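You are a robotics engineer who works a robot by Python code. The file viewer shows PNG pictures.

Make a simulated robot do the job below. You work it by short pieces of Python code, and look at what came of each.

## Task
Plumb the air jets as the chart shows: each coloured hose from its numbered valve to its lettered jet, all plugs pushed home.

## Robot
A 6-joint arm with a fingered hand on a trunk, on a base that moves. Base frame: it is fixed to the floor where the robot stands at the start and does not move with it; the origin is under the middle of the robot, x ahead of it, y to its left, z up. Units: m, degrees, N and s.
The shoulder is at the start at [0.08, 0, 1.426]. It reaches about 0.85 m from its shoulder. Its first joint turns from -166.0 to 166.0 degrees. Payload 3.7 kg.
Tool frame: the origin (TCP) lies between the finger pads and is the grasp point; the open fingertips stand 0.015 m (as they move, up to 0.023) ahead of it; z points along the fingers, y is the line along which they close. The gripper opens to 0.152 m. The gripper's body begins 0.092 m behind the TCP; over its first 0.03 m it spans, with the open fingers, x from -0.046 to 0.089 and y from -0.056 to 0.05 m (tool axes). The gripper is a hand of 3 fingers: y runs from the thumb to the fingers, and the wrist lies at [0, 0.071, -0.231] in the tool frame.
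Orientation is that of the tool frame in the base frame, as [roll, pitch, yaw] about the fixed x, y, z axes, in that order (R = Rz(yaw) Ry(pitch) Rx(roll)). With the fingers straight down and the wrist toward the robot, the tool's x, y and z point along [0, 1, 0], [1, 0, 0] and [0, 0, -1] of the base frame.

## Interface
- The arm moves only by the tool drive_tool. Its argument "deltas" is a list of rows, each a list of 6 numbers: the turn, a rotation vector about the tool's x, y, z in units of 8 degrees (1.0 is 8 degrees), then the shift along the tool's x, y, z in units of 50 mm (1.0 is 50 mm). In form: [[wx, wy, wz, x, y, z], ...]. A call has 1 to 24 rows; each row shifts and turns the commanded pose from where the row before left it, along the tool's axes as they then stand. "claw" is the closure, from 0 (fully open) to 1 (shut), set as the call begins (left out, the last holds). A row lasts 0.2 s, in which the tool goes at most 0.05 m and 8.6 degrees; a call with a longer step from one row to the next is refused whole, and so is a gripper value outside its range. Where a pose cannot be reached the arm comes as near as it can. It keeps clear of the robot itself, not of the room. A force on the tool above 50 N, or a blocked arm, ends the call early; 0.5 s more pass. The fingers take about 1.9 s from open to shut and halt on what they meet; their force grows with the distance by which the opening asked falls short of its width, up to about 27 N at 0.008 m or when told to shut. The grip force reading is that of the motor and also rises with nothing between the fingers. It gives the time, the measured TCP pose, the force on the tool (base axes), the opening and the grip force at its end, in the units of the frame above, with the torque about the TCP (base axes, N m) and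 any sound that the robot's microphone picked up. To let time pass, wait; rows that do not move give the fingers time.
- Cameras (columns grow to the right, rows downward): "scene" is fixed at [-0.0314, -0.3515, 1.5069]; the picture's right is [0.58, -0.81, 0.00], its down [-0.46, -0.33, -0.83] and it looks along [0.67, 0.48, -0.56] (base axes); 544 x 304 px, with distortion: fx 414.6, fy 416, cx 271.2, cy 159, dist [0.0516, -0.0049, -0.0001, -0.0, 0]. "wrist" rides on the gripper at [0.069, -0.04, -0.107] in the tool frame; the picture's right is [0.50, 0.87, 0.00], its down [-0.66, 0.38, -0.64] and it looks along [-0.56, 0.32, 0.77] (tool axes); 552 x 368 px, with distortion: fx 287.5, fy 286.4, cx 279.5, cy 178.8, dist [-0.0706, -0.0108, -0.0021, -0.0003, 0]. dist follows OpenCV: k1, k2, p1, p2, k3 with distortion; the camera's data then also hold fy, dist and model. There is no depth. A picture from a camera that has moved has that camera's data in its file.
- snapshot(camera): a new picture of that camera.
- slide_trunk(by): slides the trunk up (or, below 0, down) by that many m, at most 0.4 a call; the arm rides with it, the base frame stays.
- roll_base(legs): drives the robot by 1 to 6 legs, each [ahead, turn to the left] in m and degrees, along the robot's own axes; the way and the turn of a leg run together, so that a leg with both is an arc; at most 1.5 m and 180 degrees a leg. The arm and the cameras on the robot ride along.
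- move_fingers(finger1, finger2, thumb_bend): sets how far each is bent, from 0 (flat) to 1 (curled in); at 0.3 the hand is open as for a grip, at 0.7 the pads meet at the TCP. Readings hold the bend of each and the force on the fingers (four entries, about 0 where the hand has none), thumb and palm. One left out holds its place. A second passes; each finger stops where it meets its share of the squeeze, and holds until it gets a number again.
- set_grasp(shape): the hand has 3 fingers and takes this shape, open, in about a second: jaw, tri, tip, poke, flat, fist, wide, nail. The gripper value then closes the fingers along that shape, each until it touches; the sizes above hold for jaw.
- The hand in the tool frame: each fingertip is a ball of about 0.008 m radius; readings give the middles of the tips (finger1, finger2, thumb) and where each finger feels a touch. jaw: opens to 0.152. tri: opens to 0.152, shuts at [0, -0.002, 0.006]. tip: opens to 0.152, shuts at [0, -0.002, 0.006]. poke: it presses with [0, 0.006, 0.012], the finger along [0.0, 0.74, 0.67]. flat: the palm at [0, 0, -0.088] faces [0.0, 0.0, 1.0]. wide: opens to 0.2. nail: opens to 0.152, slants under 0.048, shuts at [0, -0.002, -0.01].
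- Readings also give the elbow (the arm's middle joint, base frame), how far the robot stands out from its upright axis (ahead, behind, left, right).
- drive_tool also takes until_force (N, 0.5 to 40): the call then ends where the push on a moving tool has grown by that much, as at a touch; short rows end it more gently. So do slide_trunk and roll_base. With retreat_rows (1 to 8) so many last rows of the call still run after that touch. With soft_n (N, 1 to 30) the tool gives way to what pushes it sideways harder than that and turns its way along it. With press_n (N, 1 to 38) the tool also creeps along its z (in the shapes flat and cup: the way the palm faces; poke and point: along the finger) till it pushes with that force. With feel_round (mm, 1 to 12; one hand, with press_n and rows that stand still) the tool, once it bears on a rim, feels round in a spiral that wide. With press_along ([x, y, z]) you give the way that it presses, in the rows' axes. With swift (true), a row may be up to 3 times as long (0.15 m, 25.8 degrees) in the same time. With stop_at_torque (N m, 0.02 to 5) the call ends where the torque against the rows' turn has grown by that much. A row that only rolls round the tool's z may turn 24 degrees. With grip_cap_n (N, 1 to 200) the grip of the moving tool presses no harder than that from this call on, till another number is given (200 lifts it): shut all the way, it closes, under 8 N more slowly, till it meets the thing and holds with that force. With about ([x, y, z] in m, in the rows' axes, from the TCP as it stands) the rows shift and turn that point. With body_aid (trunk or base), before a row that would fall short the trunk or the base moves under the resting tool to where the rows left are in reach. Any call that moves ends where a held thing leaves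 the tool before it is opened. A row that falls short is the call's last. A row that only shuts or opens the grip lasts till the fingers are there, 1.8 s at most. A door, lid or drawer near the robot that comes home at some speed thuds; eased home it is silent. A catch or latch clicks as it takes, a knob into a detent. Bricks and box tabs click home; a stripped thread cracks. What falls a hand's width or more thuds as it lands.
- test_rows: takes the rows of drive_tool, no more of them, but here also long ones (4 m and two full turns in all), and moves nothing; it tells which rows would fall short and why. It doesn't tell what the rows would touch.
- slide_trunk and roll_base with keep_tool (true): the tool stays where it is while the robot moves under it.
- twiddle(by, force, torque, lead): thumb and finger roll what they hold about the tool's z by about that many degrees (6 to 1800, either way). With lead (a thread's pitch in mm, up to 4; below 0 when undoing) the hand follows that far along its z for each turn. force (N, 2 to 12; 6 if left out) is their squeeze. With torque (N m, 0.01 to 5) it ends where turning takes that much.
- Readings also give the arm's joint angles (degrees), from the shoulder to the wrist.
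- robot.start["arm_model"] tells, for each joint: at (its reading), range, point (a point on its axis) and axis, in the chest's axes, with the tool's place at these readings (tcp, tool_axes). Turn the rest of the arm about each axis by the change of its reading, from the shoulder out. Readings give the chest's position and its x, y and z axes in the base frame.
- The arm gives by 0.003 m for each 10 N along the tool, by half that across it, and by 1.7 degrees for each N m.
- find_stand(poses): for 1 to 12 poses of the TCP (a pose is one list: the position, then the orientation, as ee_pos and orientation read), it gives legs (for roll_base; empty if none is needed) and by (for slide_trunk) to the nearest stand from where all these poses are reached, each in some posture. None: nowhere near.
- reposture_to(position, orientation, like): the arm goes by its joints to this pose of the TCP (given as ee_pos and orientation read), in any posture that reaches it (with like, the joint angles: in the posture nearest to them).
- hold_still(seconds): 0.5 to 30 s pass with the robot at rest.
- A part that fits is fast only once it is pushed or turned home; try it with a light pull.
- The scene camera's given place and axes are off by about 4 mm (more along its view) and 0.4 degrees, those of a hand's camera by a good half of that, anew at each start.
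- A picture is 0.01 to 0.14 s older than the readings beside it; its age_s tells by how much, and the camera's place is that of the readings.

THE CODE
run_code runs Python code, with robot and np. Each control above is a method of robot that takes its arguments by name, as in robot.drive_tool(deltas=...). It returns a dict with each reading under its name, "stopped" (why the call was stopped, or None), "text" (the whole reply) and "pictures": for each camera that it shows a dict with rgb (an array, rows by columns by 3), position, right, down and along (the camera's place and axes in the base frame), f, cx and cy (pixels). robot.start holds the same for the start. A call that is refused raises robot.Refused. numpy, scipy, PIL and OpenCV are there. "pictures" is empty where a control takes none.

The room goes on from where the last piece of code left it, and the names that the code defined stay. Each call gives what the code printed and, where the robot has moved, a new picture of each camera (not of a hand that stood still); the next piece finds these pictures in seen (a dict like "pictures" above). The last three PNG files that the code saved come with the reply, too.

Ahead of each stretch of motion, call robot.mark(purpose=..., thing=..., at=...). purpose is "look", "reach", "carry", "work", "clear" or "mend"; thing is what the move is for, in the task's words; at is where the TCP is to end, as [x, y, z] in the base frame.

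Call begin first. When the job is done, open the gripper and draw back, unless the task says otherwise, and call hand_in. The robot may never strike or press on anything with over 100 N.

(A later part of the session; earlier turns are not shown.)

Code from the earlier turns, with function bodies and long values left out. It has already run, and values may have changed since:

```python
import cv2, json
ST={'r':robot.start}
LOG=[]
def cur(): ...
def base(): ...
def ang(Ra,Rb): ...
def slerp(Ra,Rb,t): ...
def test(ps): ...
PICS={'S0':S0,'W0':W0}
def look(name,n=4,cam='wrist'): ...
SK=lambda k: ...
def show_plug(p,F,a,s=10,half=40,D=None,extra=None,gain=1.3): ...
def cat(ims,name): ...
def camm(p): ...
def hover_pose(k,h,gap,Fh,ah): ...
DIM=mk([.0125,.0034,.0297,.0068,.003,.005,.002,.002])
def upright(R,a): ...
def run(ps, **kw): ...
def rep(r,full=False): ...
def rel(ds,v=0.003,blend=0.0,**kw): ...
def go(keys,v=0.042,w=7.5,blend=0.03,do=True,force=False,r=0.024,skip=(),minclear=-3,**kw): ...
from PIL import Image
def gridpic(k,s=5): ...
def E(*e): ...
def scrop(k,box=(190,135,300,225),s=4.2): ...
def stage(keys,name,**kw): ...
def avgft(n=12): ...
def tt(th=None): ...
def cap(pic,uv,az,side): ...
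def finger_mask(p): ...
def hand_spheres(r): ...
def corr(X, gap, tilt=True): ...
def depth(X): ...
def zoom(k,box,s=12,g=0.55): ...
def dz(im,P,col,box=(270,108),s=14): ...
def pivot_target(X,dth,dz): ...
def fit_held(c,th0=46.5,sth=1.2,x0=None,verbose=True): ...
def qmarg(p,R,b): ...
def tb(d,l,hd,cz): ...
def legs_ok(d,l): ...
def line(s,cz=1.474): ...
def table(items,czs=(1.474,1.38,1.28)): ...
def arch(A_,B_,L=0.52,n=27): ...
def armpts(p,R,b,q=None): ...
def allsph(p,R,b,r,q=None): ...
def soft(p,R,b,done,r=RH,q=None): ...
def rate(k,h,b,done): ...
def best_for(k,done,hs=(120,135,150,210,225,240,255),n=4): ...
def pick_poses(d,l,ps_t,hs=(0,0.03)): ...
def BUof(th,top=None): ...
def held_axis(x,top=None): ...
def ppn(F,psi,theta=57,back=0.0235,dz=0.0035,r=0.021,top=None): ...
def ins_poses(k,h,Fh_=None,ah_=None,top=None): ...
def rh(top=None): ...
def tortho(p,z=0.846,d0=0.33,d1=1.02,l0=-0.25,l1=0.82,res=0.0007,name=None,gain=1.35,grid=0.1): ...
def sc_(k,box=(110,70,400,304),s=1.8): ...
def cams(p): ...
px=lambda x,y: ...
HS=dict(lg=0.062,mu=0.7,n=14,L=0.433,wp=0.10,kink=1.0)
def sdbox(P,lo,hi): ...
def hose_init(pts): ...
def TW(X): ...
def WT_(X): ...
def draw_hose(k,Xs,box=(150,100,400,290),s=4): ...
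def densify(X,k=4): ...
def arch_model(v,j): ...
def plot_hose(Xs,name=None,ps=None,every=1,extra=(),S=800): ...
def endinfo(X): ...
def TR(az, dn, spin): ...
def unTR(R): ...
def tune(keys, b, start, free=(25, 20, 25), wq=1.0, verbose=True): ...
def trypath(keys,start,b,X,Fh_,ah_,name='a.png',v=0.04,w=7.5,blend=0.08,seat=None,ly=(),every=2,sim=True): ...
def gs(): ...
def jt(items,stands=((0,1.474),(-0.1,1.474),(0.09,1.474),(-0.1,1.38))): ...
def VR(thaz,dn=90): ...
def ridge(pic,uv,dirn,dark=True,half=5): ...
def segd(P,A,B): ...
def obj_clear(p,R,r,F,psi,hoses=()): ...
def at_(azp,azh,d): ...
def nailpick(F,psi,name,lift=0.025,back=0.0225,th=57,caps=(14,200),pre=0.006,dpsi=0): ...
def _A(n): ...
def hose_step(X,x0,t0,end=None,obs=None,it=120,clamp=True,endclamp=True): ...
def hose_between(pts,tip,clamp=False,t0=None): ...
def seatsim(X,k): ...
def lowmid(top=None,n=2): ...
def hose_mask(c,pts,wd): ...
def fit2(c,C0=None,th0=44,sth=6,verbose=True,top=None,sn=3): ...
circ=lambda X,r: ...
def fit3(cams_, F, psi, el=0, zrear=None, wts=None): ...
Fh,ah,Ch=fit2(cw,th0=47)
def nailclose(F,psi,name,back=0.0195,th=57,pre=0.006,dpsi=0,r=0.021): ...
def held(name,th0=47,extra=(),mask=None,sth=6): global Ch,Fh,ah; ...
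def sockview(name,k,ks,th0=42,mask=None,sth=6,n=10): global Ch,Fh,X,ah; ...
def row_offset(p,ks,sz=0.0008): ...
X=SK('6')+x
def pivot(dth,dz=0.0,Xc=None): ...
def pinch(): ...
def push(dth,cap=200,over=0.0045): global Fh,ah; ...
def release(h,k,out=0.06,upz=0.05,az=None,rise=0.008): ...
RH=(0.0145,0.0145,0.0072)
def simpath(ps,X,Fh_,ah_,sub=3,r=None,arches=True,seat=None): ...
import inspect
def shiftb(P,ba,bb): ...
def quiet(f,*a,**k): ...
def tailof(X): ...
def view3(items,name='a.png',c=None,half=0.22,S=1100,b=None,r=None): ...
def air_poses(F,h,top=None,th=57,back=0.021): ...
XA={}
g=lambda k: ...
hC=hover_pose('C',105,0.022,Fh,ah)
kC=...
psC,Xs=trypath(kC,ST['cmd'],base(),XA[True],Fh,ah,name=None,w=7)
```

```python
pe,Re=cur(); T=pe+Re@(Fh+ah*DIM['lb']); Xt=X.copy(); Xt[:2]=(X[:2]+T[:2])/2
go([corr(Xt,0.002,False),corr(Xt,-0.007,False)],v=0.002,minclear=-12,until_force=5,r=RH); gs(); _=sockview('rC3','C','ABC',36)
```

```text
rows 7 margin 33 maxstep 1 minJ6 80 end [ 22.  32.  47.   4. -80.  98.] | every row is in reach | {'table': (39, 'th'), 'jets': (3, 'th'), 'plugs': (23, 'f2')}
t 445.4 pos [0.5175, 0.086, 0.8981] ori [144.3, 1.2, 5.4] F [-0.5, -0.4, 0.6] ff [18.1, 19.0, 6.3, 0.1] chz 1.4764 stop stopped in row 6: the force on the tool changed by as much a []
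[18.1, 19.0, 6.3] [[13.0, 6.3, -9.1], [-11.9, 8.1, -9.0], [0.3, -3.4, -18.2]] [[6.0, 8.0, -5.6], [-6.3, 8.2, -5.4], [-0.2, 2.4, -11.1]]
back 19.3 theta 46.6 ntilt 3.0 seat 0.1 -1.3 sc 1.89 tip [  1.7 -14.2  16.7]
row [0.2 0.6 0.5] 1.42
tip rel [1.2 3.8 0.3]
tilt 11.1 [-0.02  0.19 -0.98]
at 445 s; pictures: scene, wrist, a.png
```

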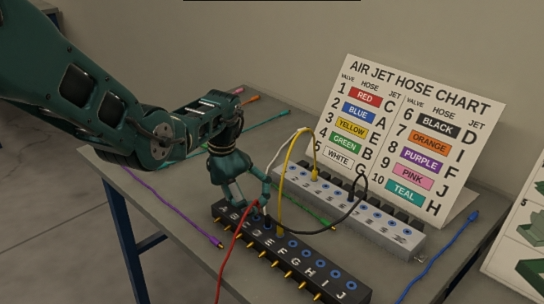

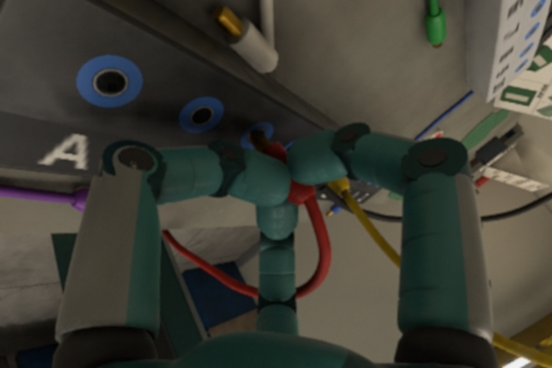

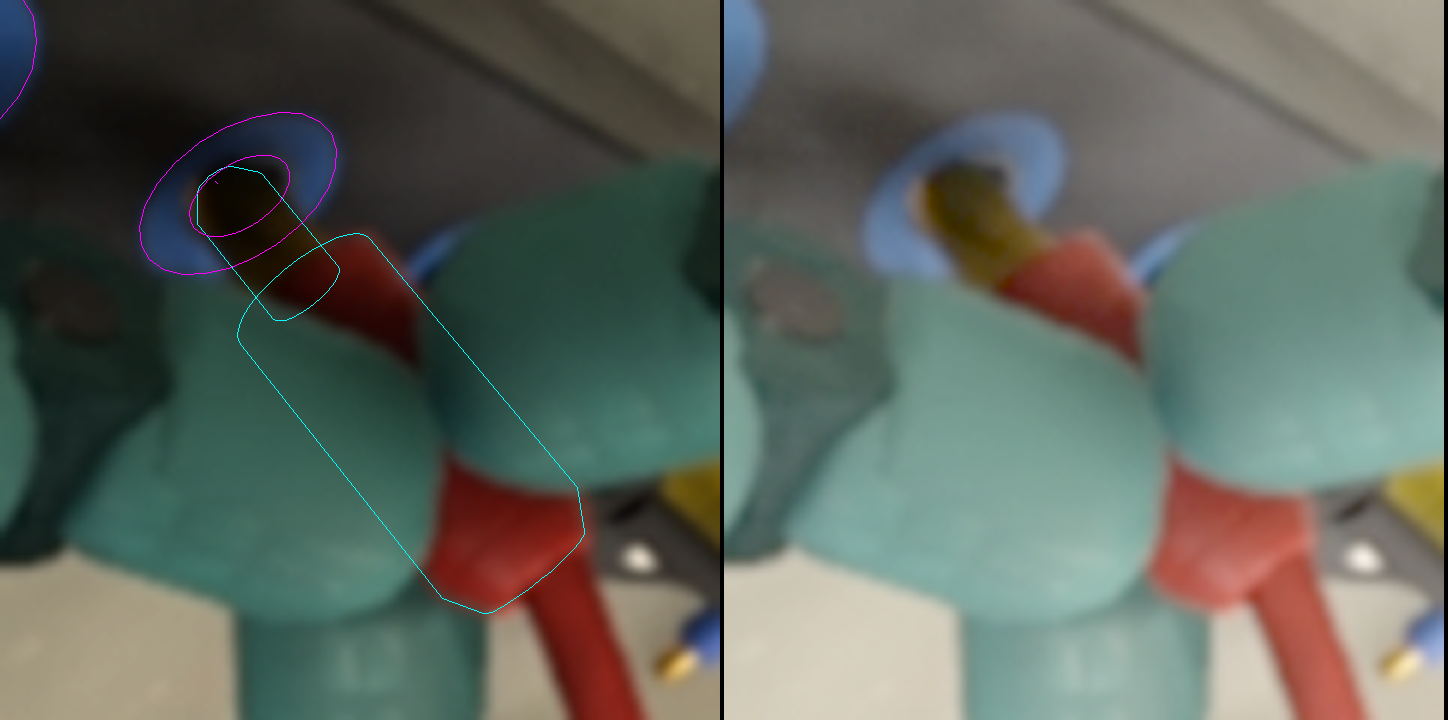

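```python
print(ST['r']['bend'])
pe,Re=cur(); pc,Rc_=ST['cmd']; print(np.round((pc-pe)*1e3,1)); ST['cmd']=(pe,Re)
go([(pe+[0,0,0.0015],Re),corr(X,0.002)],v=0.003,w=4,r=RH,minclear=-9,blend=0.001); gs(); print(ST['r']['bend']); _=sockview('rC4','C','ABC',46)
```

```text
[0.72, 0.72, 0.96]
[-0.4 -0.1  0. ]
rows 5 margin 28 maxstep 7 minJ6 74 end [ 17.  39.  30.  -6. -74. 106.] | every row is in reach | {'table': (38, 'th'), 'jets': (2, 'th'), 'plugs': (25, 'f2')}
t 446.9 pos [0.5165, 0.0863, 0.8999] ori [133.1, 3.0, 5.5] F [0.0, 0.1, -0.5] ff [18.3, 19.5, 5.8, 0.0] chz 1.4765 stop  []
[18.3, 19.5, 5.8] [[13.0, 6.3, -9.1], [-11.9, 8.1, -9.0], [0.3, -3.4, -18.2]] [[6.0, 7.6, -4.8], [-6.8, 8.8, -5.0], [-0.1, 3.1, -11.1]]
[0.72, 0.72, 0.96]
back 19.1 theta 46.7 ntilt 3.7 seat 0.1 -1.1 sc 1.76 tip [  2.  -14.2  16.7]
row [ 1.2 -0.2  0.5] 1.33
tip rel [-0.8  0.6  2.1]
tilt 0.7 [ 0.01 -0.   -1.  ]
at 447 s; pictures: scene, wrist, a.png
```

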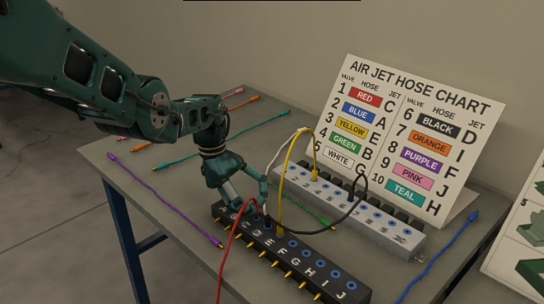

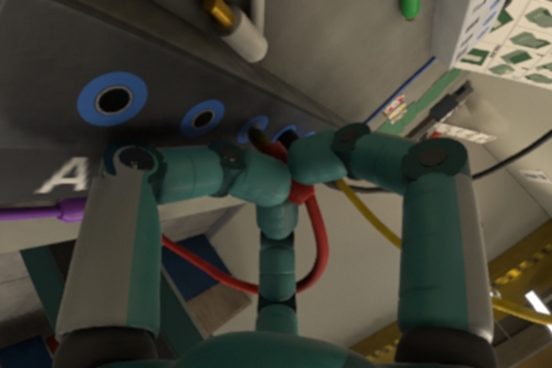

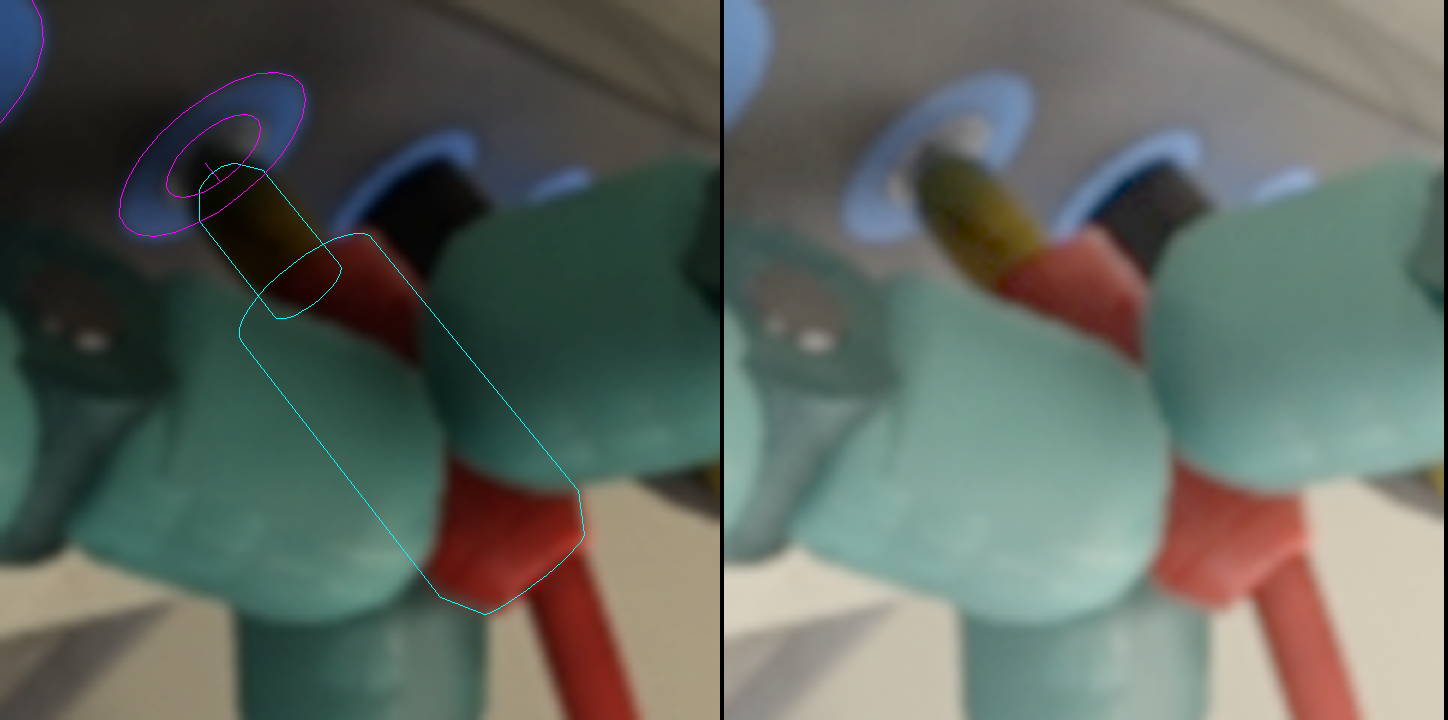

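```python
go([corr(X,0.001,False),corr(X,-0.004,False)],v=0.0015,minclear=-12,until_force=4,r=RH); gs(); print(ST['r']['bend']); _=sockview('rC5','C','ABC',46)
```

```text
rows 6 margin 21 maxstep 2 minJ6 70 end [ 17.  42.  23.  -6. -70. 106.] | every row is in reach | {'table': (32, 'th'), 'jets': (-4, 'th'), 'plugs': (26, 'f2')}
t 449.0 pos [0.5182, 0.0844, 0.8949] ori [133.3, 3.2, 5.4] F [-1.3, -1.6, 2.0] ff [18.7, 19.8, 8.2, 0.1] chz 1.4754 stop stopped in row 5: the force on the tool changed by as much a []
[18.7, 19.8, 8.2] [[12.3, 7.0, -8.3], [-11.9, 8.1, -9.0], [0.3, -3.1, -15.5]] [[6.4, 8.4, -5.8], [-6.4, 7.2, -4.9], [-0.2, 2.6, -10.3]]
[0.72, 0.72, 0.96]
back 19.4 theta 43.6 ntilt 0.3 seat 0.2 -1.0 sc 1.81 tip [  0.2 -13.2  18.3]
row [ 2.3 -0.5  0.1] 1.3
tip rel [-1.8 -3.  -2.8]
tilt 4.3 [-0.04 -0.07 -1.  ]
at 449 s; pictures: scene, wrist, a.png
```

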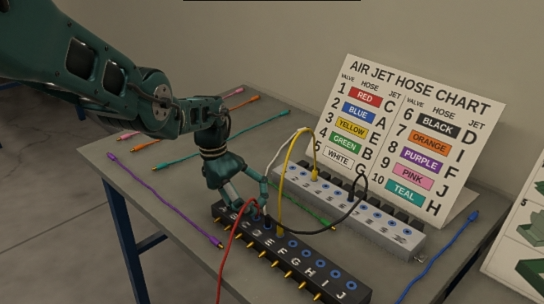

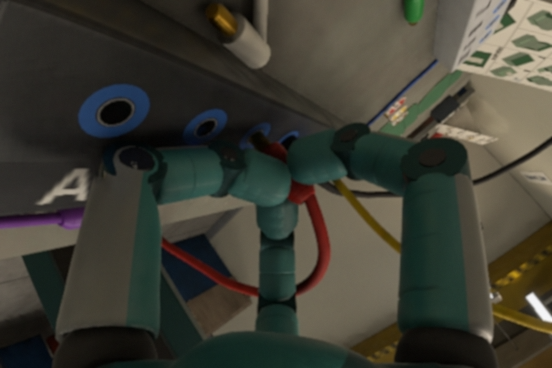

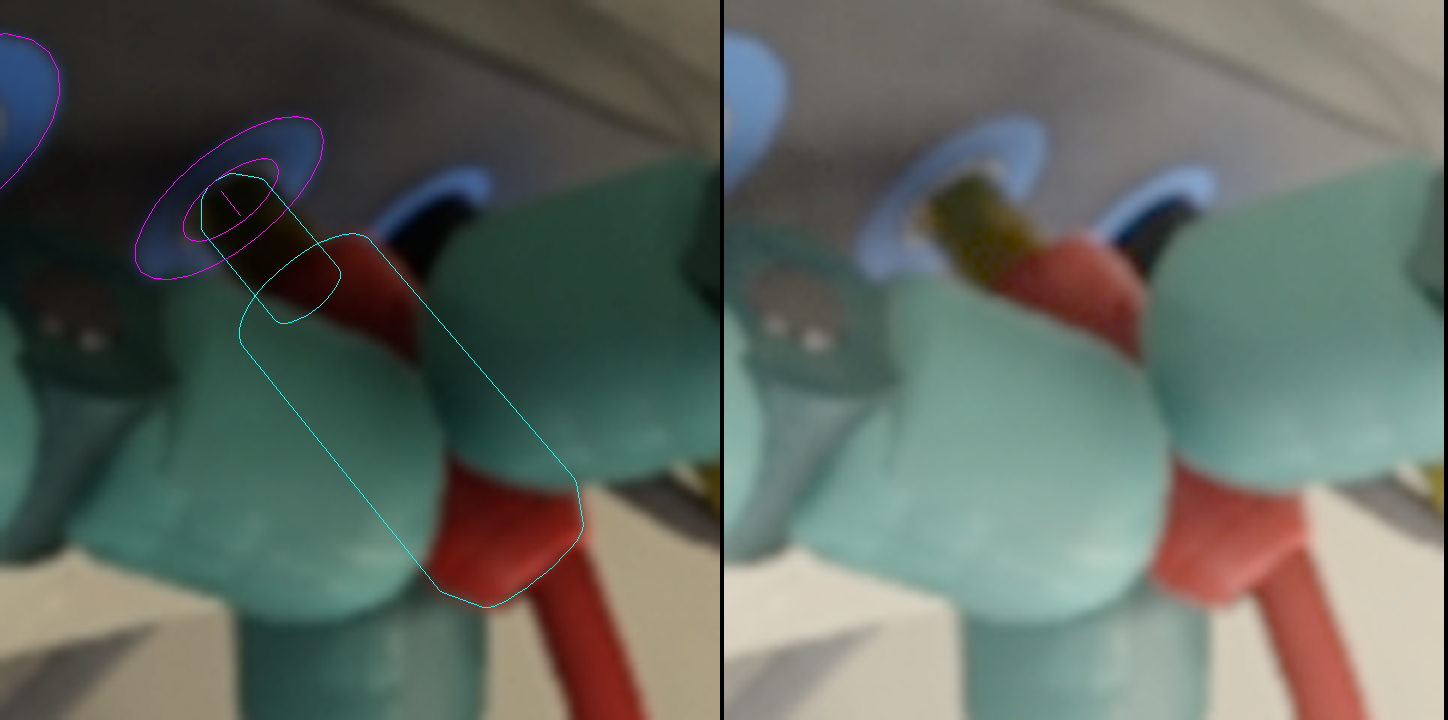

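```python
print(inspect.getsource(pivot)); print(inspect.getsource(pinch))
pe,Re=cur(); pc,Rc_=ST['cmd']; print(np.round((pc-pe)*1e3,1)); pinch()
bk=(Fh-Ch)@ah; k_,a2=pivot(16,-0.0035); go([k_],w=3,v=0.004,minclear=-9,r=RH,until_force=8); gs(); print(ST['r']['bend']); _=sockview('rC6','C','ABC',30); pinch()
```

```text
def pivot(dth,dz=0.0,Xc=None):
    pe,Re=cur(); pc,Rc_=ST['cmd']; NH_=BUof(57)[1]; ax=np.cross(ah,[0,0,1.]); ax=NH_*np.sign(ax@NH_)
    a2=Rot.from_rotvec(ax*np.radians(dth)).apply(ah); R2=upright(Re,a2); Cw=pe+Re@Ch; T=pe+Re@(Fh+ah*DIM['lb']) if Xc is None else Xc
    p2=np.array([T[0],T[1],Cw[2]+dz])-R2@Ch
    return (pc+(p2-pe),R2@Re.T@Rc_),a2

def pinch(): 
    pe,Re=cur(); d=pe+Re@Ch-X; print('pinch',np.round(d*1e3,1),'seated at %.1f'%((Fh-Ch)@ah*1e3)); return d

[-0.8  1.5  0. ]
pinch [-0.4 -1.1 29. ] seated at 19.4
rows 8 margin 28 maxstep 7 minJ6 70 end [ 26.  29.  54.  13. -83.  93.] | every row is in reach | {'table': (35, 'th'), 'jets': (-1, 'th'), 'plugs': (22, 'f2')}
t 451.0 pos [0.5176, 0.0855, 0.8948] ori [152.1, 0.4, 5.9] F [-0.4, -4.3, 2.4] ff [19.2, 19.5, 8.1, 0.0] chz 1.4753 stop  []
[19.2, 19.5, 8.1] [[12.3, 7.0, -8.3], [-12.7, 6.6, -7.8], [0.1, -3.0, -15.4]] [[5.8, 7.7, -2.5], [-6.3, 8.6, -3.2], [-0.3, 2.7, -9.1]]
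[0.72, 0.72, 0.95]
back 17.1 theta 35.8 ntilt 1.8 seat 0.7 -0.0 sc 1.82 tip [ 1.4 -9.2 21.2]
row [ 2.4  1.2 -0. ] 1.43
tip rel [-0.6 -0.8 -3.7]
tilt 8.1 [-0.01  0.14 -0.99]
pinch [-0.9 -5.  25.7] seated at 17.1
at 451 s; pictures: scene, wrist, a.png
```

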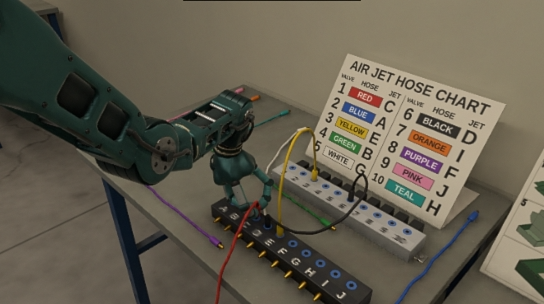

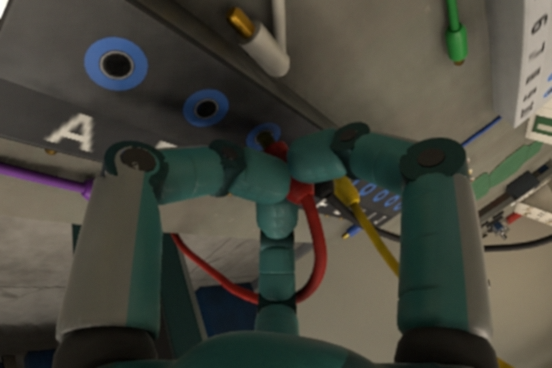

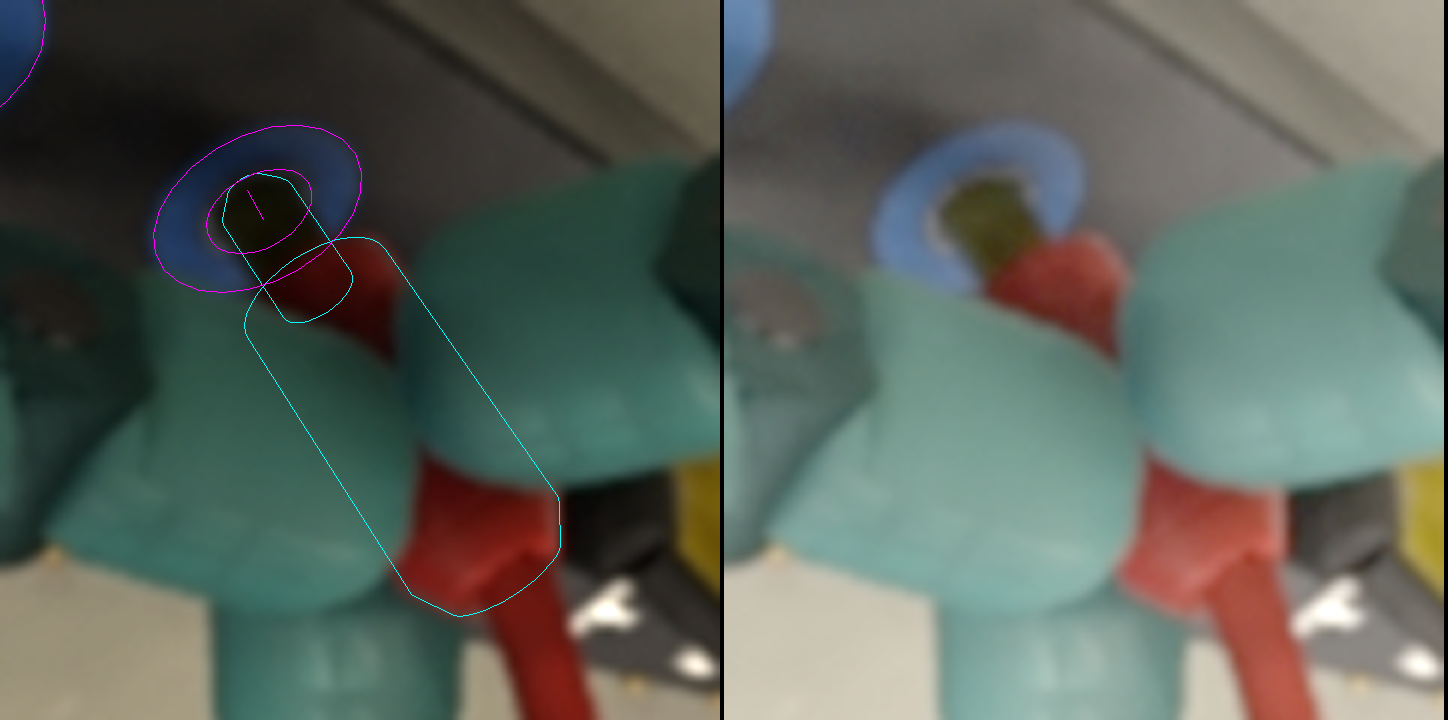

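```python
d=pinch(); rel([(-d[0]*0.9,-d[1]*1.0,-0.002)],v=0.002,until_force=8); gs(); _=sockview('rC7','C','ABC',28); pinch()
```

```text
pinch [-0.9 -5.  25.7] seated at 17.1
t 451.9 pos [0.5177, 0.0883, 0.8928] ori [151.9, 0.3, 5.9] F [-1.5, -5.1, 3.9] ff [19.9, 20.5, 7.8, 0.1] chz 1.4753 stop  []
[19.9, 20.5, 7.8] [[12.3, 6.5, -7.3], [-13.1, 6.3, -7.6], [0.1, -3.0, -15.4]] [[6.0, 7.6, -3.0], [-5.8, 9.5, -2.9], [0.0, 2.8, -7.4]]
back 17.7 theta 25.1 ntilt -3.0 seat 0.2 0.1 sc 1.82 tip [-1.5 -4.5 24.3]
row [1.8 0.3 0.1] 1.29
tip rel [-2.1 -3.1 -6.4]
tilt 4.4 [-0.04 -0.07 -1.  ]
pinch [-0.5 -1.3 23.7] seated at 17.7
at 452 s; pictures: scene, wrist, a.png
```

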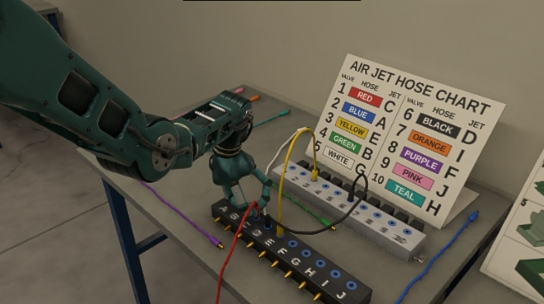

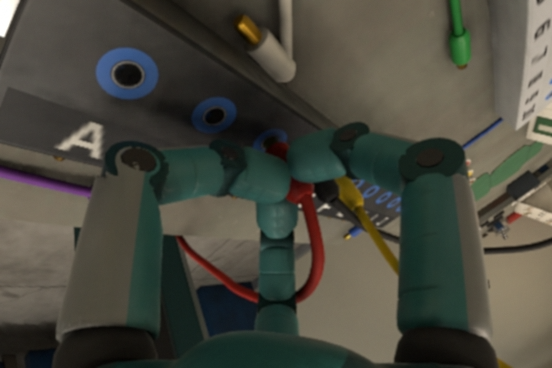

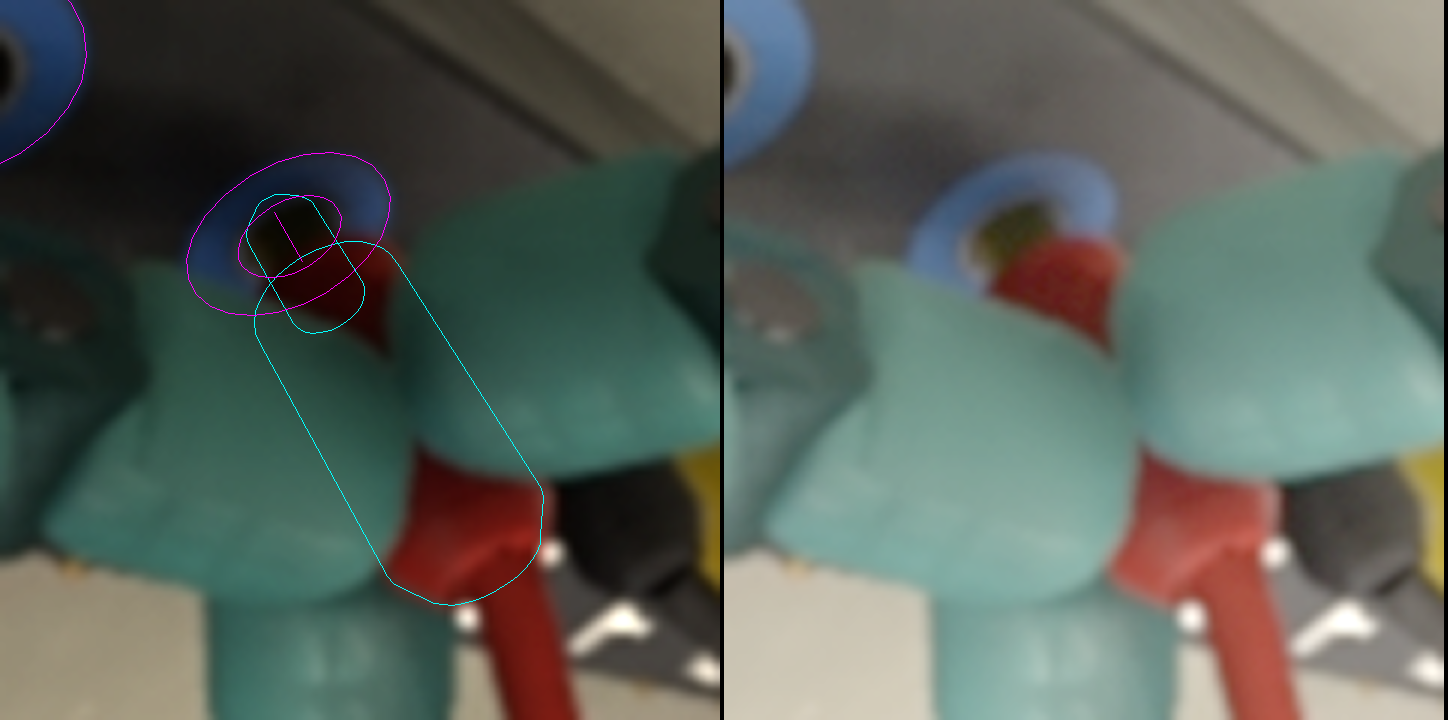

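```python
sn=push(0,over=0.0075); print(sn, ST['r']['text'][-200:]); _=sockview('rC8','C','ABC',26); pinch()
```

```text
pinch [-0.5 -1.3 23.7] seated at 17.7
t 454.3 pos [0.5183, 0.0896, 0.886] ori [151.7, 0.0, 5.7] F [-3.0, -5.5, 18.0] ff [27.3, 29.4, 18.8, 0.0] chz 1.4751 stop  []
[27.3, 29.4, 18.8] [[12.3, 6.5, -7.3], [-12.6, 8.1, -6.8], [0.5, 0.9, -18.4]] [[6.3, 9.2, -0.5], [-6.1, 8.6, -0.1], [-0.7, 6.9, -13.3]]
pinch [ 0.  -0.  16.9] seated at 17.7
False g: [0.0056, 0.0038, 36.5]
stands out: [0.602, 0.268, 0.304, 0.304]
chest position: [-0.0002, 0.0017, 1.4751]
chest axes: [[0.8071, 0.5904, 0.0028], [-0.5904, 0.8071, -0.0007], [-0.0027, -0.0011, 1.0]]
back 19.2 theta 20.9 ntilt -0.9 seat 0.0 0.3 sc 1.02 tip [-0.4 -2.7 29.2]
row [1.5 0.9 0.2] 1.22
tip rel [  0.4  -6.3 -16.7]
tilt 7.5 [ 0.02 -0.13 -0.99]
pinch [ 0.5 -2.1 14.7] seated at 19.2
at 454 s; pictures: scene, wrist, a.png
```

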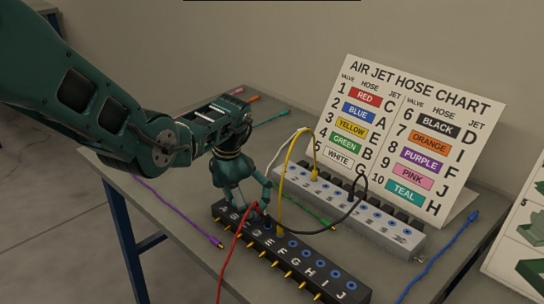

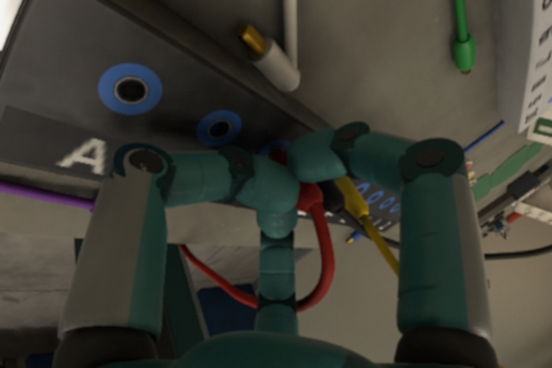

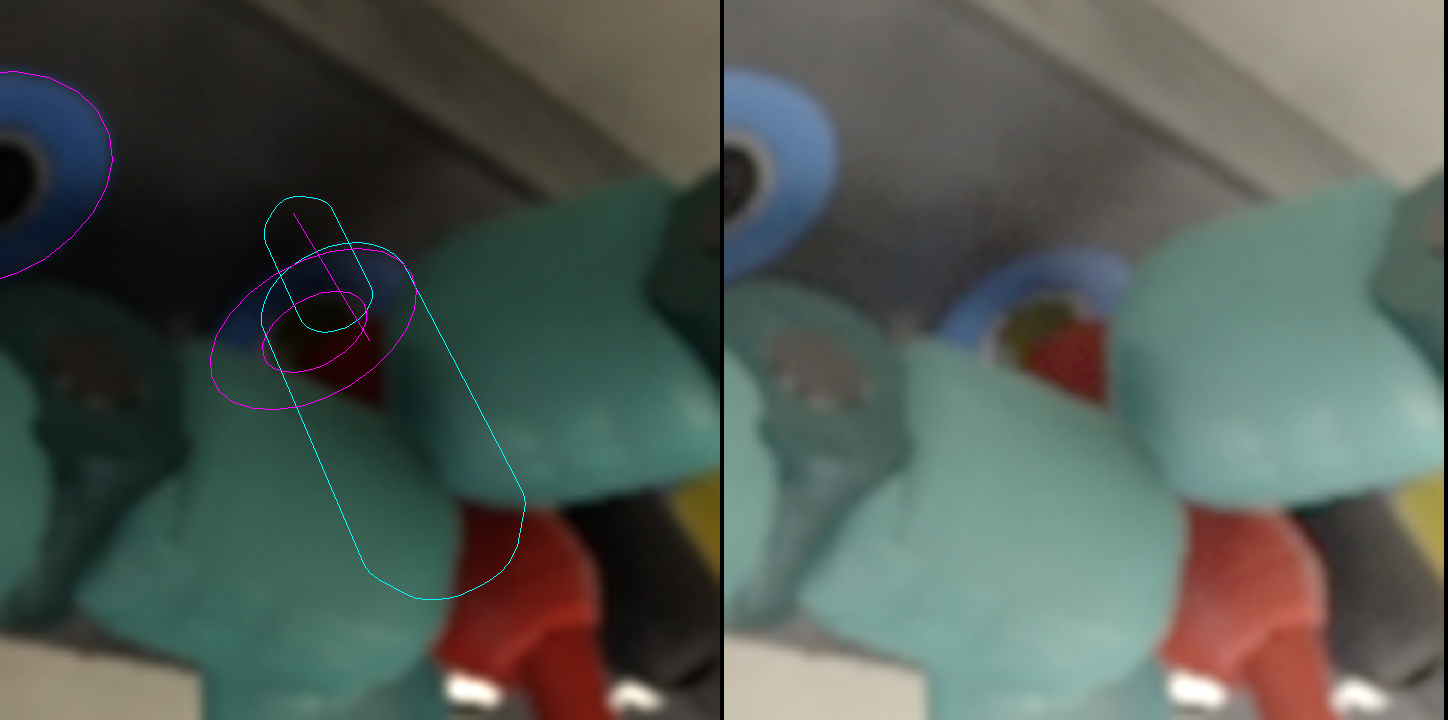

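```python
print(ST['r']['bend'],type(LOG),len(LOG),type(LOG[-1]))
def rr_(e): return e if isinstance(e,dict) else [x for x in e if isinstance(x,dict)][0]
for i,e in enumerate(LOG):
    try: r_=rr_(e)
    except Exception: continue
    if 'snap' in r_.get('text',''):
        print('----')
        for j in range(i-4,i+1):
            q=rr_(LOG[j]); print(q['time_s'],q['ee_pos'],q['force'],q['bend'],[q['finger forces'][k] for k in (0,1,4)],np.round(np.array(q['fingertips'])*1e3,1).tolist(),[None if not t else np.round(np.array(t)*1e3,1).tolist() for t in q.get('touch',[])])
```

```text
[0.72, 0.71, 0.97] <class 'list'> 242 <class 'dict'>
----
77.6 [0.7159, 0.0524, 0.9021] [-0.2, -0.3, 5.4] [0.69, 0.68, 0.68] [27.2, 26.3, 29.1] [[8.4, 5.4, 5.5], [-10.6, 5.7, 5.6], [0.7, -12.5, 5.6]] [[4.7, 2.4, 6.1], [-7.4, 3.9, 4.8], [-0.1, -7.3, 6.3]]
78.4 [0.7158, 0.052, 0.9006] [-0.1, 0.4, 8.1] [0.69, 0.68, 0.68] [27.6, 27.2, 29.6] [[8.4, 5.4, 5.5], [-10.6, 5.7, 5.6], [0.7, -12.5, 5.6]] [[5.4, 2.0, 5.7], [-7.3, 3.3, 4.8], [0.3, -6.3, 6.5]]
79.2 [0.7162, 0.0516, 0.9006] [-2.2, -0.3, 12.2] [0.69, 0.68, 0.68] [28.8, 29.2, 29.5] [[8.4, 5.4, 5.5], [-10.6, 5.7, 5.6], [0.7, -12.5, 5.6]] [[4.7, 3.0, 6.0], [-7.9, 3.9, 4.8], [0.6, -6.4, 5.8]]
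80.1 [0.7167, 0.0522, 0.8995] [-2.5, 0.4, 13.7] [0.69, 0.69, 0.68] [29.0, 29.8, 30.3] [[8.4, 5.4, 5.5], [-10.6, 5.7, 5.6], [0.7, -12.5, 5.6]] [[4.6, 4.2, 6.4], [-7.4, 4.7, 4.7], [0.6, -7.1, 6.4]]
84.6 [0.716, 0.0511, 0.8964] [-3.8, 0.9, 13.8] [0.69, 0.68, 0.68] [29.2, 30.0, 29.9] [[8.4, 5.4, 5.5], [-10.6, 5.7, 5.6], [0.7, -12.5, 5.6]] [[4.8, 2.4, 6.6], [-6.9, 3.9, 4.7], [-0.4, -6.7, 5.6]]
----
238.1 [0.5039, 0.0119, 0.8989] [-0.5, 0.1, 2.0] [0.75, 0.73, 0.58] [10.9, 26.2, 24.9] [[8.1, 3.7, -12.0], [-12.8, 6.7, -11.7], [0.6, -14.0, -10.7]] [[3.8, 2.0, -5.9], [-10.4, 1.1, -6.3], [-3.3, -9.0, -7.1]]
239.2 [0.5074, 0.0101, 0.9005] [0.5, 0.2, 0.8] [0.74, 0.73, 0.58] [2.7, 21.0, 20.5] [[8.2, 4.3, -10.8], [-12.8, 6.7, -11.7], [-0.2, -14.2, -12.1]] [[5.1, 1.9, -5.1], [-10.2, 1.7, -6.5], [-4.3, -9.1, -8.4]]
240.9 [0.5063, 0.0111, 0.8961] [0.8, -0.1, -0.6] [0.75, 0.73, 0.58] [9.8, 25.1, 24.5] [[8.2, 4.9, -12.0], [-12.8, 6.7, -11.7], [-0.2, -14.2, -12.1]] [[4.3, 1.3, -6.6], [-9.8, 0.6, -6.8], [-3.3, -9.1, -7.8]]
242.6 [0.5045, 0.0125, 0.8949] [0.8, -3.8, 2.6] [0.75, 0.73, 0.58] [6.5, 26.9, 26.4] [[6.9, 4.1, -11.7], [-12.0, 7.3, -11.3], [-0.2, -14.2, -12.1]] [[3.6, 0.8, -6.3], [-10.2, 1.7, -7.7], [-3.4, -8.8, -8.1]]
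244.8 [0.5061, 0.0138, 0.8835] [0.5, -1.5, 19.5] [0.79, 0.73, 0.58] [23.6, 24.0, 24.8] [[4.2, 2.5, -17.9], [-12.9, 8.0, -11.6], [0.4, -15.7, -10.6]] [[-1.4, -1.3, -13.5], [-9.4, 1.0, -6.0], [-4.2, -8.8, -5.2]]
----
329.0 [0.5102, 0.0444, 0.9241] [-0.1, -0.4, -0.8] [0.78, 0.71, 0.61] [14.4, 17.5, 17.9] [[4.2, 2.1, -16.2], [-13.5, 8.1, -8.4], [0.2, -12.7, -8.1]] [[-3.0, -0.8, -8.7], [-11.2, 1.8, -3.9], [-4.3, -7.7, -4.2]]
330.2 [0.5114, 0.0458, 0.9081] [-0.2, 1.3, 0.4] [0.78, 0.71, 0.61] [14.2, 17.5, 18.0] [[4.2, 2.1, -16.2], [-13.5, 8.1, -8.4], [0.2, -12.7, -8.1]] [[-3.1, -1.4, -8.2], [-10.6, 2.1, -3.9], [-3.8, -8.2, -3.4]]
332.1 [0.5127, 0.046, 0.8995] [2.0, 0.4, 3.9] [0.87, 0.72, 0.61] [0.0, 29.4, 30.6] [[-8.3, -5.4, -25.3], [-13.5, 8.1, -8.4], [-0.7, -11.8, -7.6]] [None, [-11.2, 1.7, -3.7], [-3.6, -8.0, -4.0]]
332.9 [0.5115, 0.0447, 0.8975] [2.1, 0.2, 3.3] [0.87, 0.72, 0.61] [0.0, 31.8, 33.3] [[-10.6, -6.5, -23.7], [-12.9, 8.4, -6.7], [-0.7, -11.8, -7.6]] [None, [-10.9, 2.0, -4.3], [-3.8, -7.3, -2.7]]
334.6 [0.5117, 0.046, 0.8893] [2.2, 1.4, 12.4] [0.87, 0.72, 0.61] [0.1, 34.5, 33.9] [[-10.6, -6.5, -23.7], [-13.2, 8.5, -7.7], [-0.7, -11.8, -7.6]] [None, [-10.7, 1.4, -4.8], [-4.0, -8.0, -5.7]]
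----
388.1 [0.6968, -0.0569, 0.9021] [0.4, 0.5, -0.1] [0.74, 0.73, 0.59] [1.7, 16.5, 16.5] [[8.8, 5.0, -9.7], [-13.0, 7.4, -11.4], [0.3, -13.2, -11.1]] [[5.2, 1.5, -3.5], [-9.0, 0.8, -6.7], [-3.5, -9.0, -8.1]]
390.1 [0.6957, -0.0596, 0.8938] [0.7, 0.9, 0.6] [0.75, 0.73, 0.59] [6.6, 21.2, 21.1] [[8.9, 5.6, -11.4], [-13.0, 7.4, -11.4], [0.3, -13.2, -11.1]] [[4.4, 1.1, -5.0], [-9.7, 1.5, -5.7], [-3.9, -9.5, -7.3]]
391.4 [0.6961, -0.0594, 0.8944] [1.6, 2.3, 1.3] [0.76, 0.73, 0.59] [8.5, 20.7, 20.1] [[6.9, 3.7, -14.4], [-13.2, 7.8, -10.7], [0.3, -13.2, -11.1]] [[2.6, 0.1, -6.2], [-10.6, 1.3, -6.0], [-3.6, -9.2, -6.6]]
393.4 [0.6942, -0.0594, 0.8882] [1.1, 2.9, 13.1] [0.77, 0.73, 0.59] [15.6, 26.9, 25.8] [[7.0, 4.1, -15.0], [-13.2, 7.8, -10.7], [0.3, -13.2, -11.1]] [[0.8, 0.2, -7.3], [-12.0, 1.3, -5.4], [-4.2, -8.8, -6.0]]
394.5 [0.6945, -0.06, 0.8847] [-0.2, 3.0, 12.1] [0.77, 0.73, 0.59] [17.7, 27.1, 24.9] [[7.0, 4.1, -15.0], [-13.2, 7.8, -10.7], [0.3, -13.2, -11.1]] [[0.2, -0.5, -8.5], [-11.3, 1.2, -6.5], [-3.8, -8.9, -7.7]]
at 454 s; pictures: none, as the robot has not moved
```

```python
robot.mark(purpose='mend',thing='red hose, plug in jet C: grip afresh',at=[float(x) for x in cur()[0]+[0,0,0.006]])
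pe,Re=cur(); pc,Rc_=ST['cmd']; print(np.round((pc-pe)*1e3,1))
X=SK('C')+[0.0016,0.0003,0.0002]
R_=upright(Re,BUof(25,'th')[0]); Fq,aq,Cq=held_axis(np.array([0.0195,25,0,0,0]),'th')
pt=X+[0,0,0.0045]-R_@Fq; print(np.round((pt-pe)*1e3,1),ang(R_,Re))
run([(pc,Rc_),((pc+pe)/2,Rc_),(pe,Rc_)])
run([(pe,Rc_),(pe,Rc_),(pe,Rc_),((pe+pt)/2,slerp(Rc_,R_,0.5)),(pt,R_)],claw=0.86); gs(); print(ST['r']['bend'])
w=look('rC9',10); c=camm(w); x,v=row_offset(c,'ABC'); print(np.round(x*1e3,1)); pe,Re=cur()
cat([show_plug(c,pe+Re@Fq,Re@aq,s=6,half=60,gain=1.5,extra=[circ(SK('C')+x,0.0095)]),zoom('rC9',(220,110,340,230),6,0.5)],'a.png')
```

```text
[-1.4  2.4 -8.8]
[ 0.1 -2.   4.1] 3.299999999999996
t 455.0 pos [0.5171, 0.09, 0.8872] ori [152.0, 0.4, 5.9] F [-0.9, 0.8, 2.4] ff [26.9, 26.1, 15.8, 0.0] chz 1.4742 stop  []
t 456.9 pos [0.5161, 0.0877, 0.8907] ori [154.9, 0.0, 5.8] F [-1.3, 0.6, -0.3] ff [0.0, 0.0, 0.0, 0.1] chz 1.4745 stop  []
[0.0, 0.0, 0.0] [[16.8, 9.6, -9.7], [-16.9, 9.8, -7.9], [0.5, -21.1, -8.7]] []
[0.7, 0.7, 0.56]
[-0.   0.7  0.1]
at 457 s; pictures: scene, wrist, a.png
```

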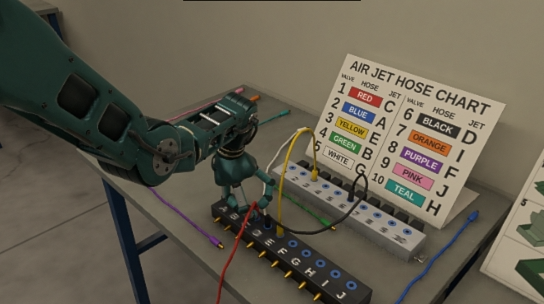

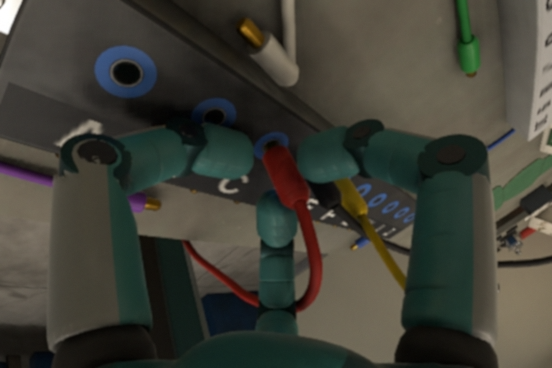

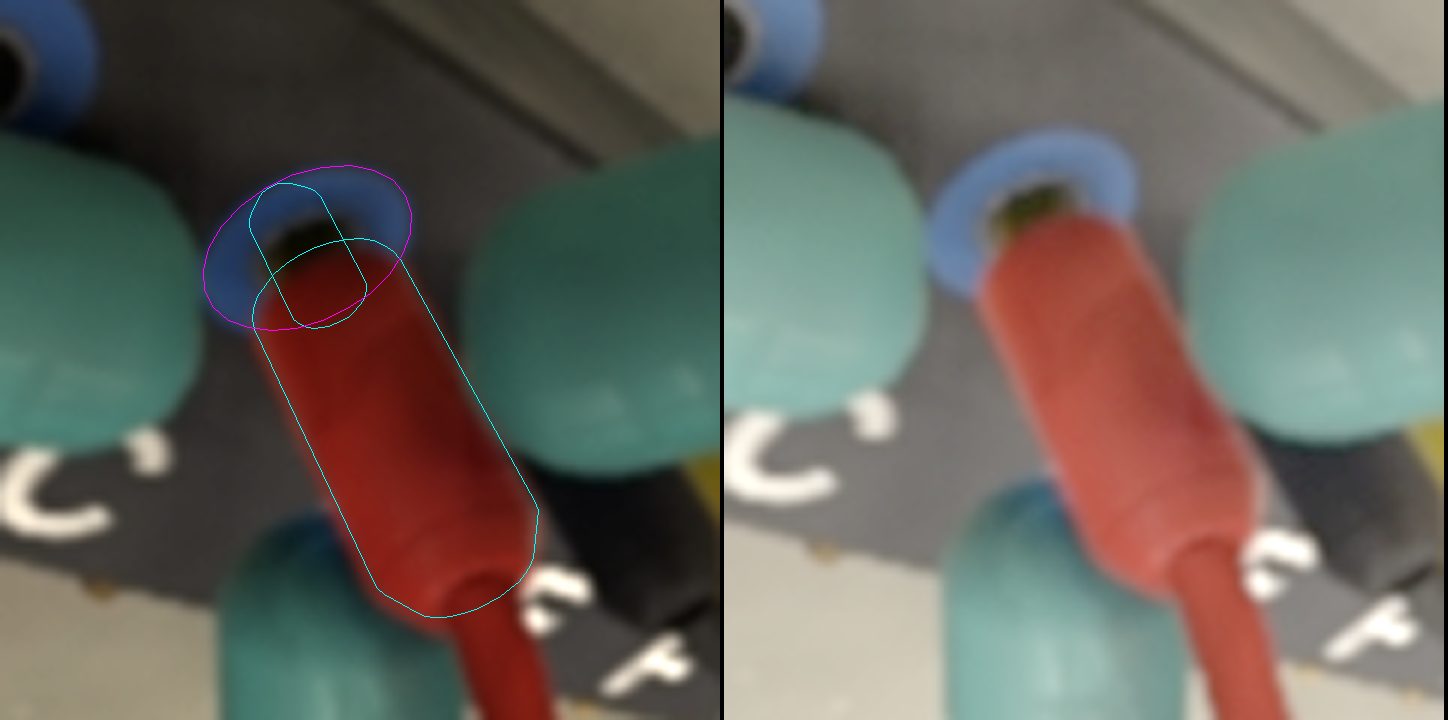

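```python
robot.mark(purpose='work',thing='red hose, plug into jet C',at=[float(x) for x in cur()[0]-[0,0,0.005]])
pc,Rc_=ST['cmd']; n_=pc+[0,0,0.001]
run([(pc,Rc_),(n_,Rc_),(n_,Rc_),(n_,Rc_)],claw=1.0,grip_cap_n=18); gs(); print(ST['r']['bend']); _=sockview('rC10','C','ABC',25); pinch()
```

```text
t 459.2 pos [0.5183, 0.0887, 0.8934] ori [154.9, -0.1, 5.9] F [0.3, 3.9, 0.3] ff [10.0, 10.5, 10.1, 0.0] chz 1.4745 stop  ['mean force: [0.23, 3.14, 0.02]']
[10.0, 10.5, 10.1] [[11.8, 7.7, -9.8], [-14.9, 8.7, -9.3], [0.1, -6.3, -10.3]] [[5.3, 8.9, -2.7], [-7.5, 10.4, -4.7], [-2.0, -1.1, -3.0]]
[0.72, 0.71, 0.89]
back 18.6 theta 19.1 ntilt -1.0 seat -0.9 0.9 sc 1.77 tip [-2.5 -1.4 25.4]
row [ 0.6 -0.   0.3] 1.11
tip rel [-0.9 -4.5 -5.9]
tilt 6.1 [ 0.01 -0.11 -0.99]
pinch [-0.8 -1.3 25. ] seated at 18.6
at 459 s; pictures: scene, wrist, a.png
```

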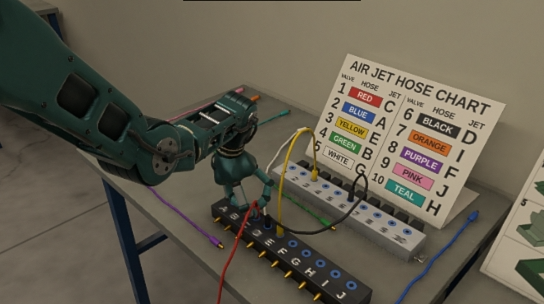

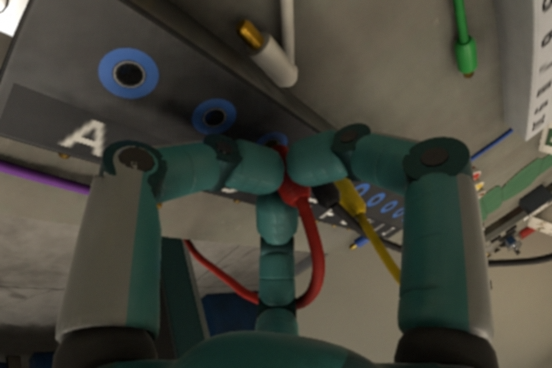

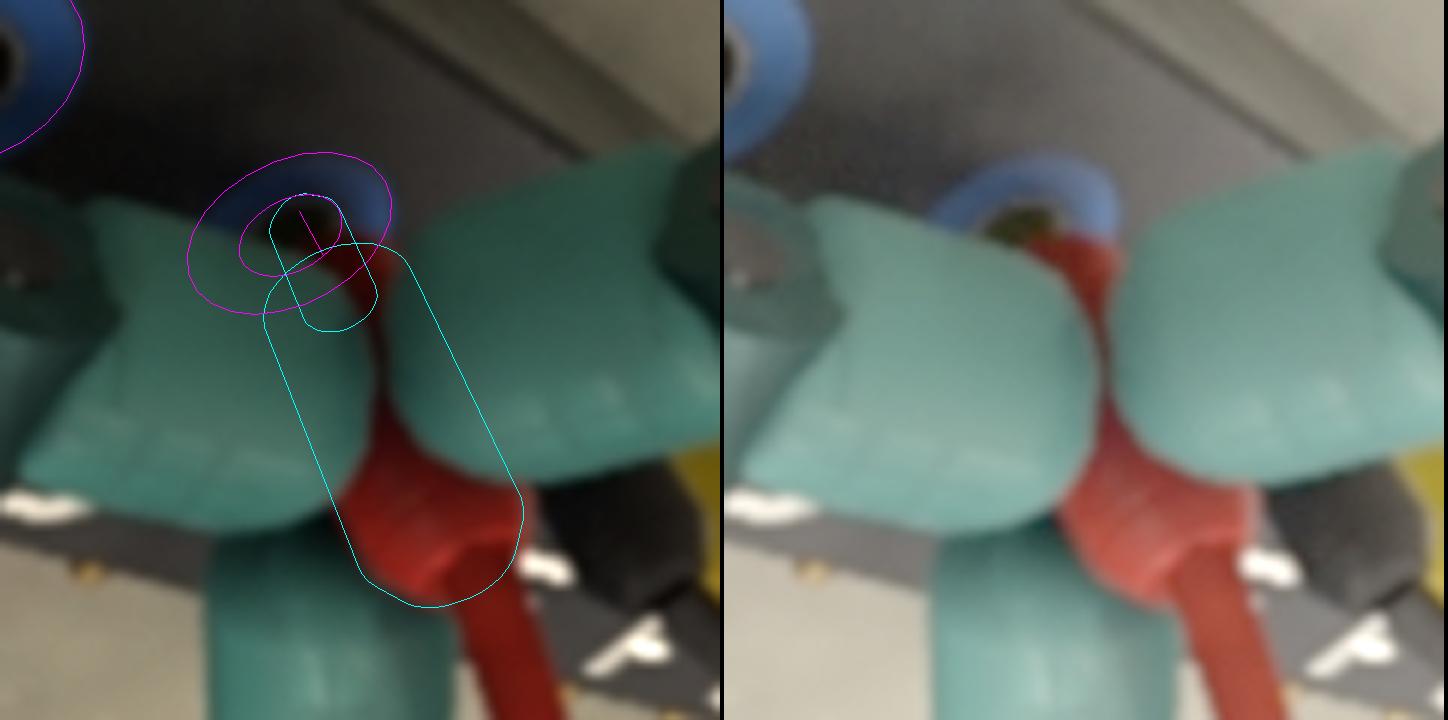

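```python
d=pinch(); bk=(Fh-Ch)@ah
r=rel([(0,0.0007,-0.001),(0,0.0007,-(d[2]-bk)-0.0075)],v=0.002,until_force=24,claw=1.0,grip_cap_n=200); gs(); print('snap' in r['text'],ST['r']['bend']); pinch()
w=look('rC11',8); cat([zoom('rC11',(220,110,340,230),6,0.5)],'a.png')
```

```text
pinch [-0.8 -1.3 25. ] seated at 18.6
t 461.7 pos [0.5161, 0.0937, 0.8807] ori [154.8, 0.0, 5.9] F [-1.2, 4.5, 2.5] ff [0.1, 0.0, 0.0, 0.1] chz 1.4762 stop stopped in row 8: the held thing left the tool; the commande []
[0.1, 0.0, 0.0] [[9.9, 5.1, -12.0], [-8.9, 6.0, -12.0], [0.3, 2.5, -17.6]] []
False [0.74, 0.74, 0.93]
pinch [-3.   3.8 12.3] seated at 18.6
at 462 s; pictures: scene, wrist, a.png
```

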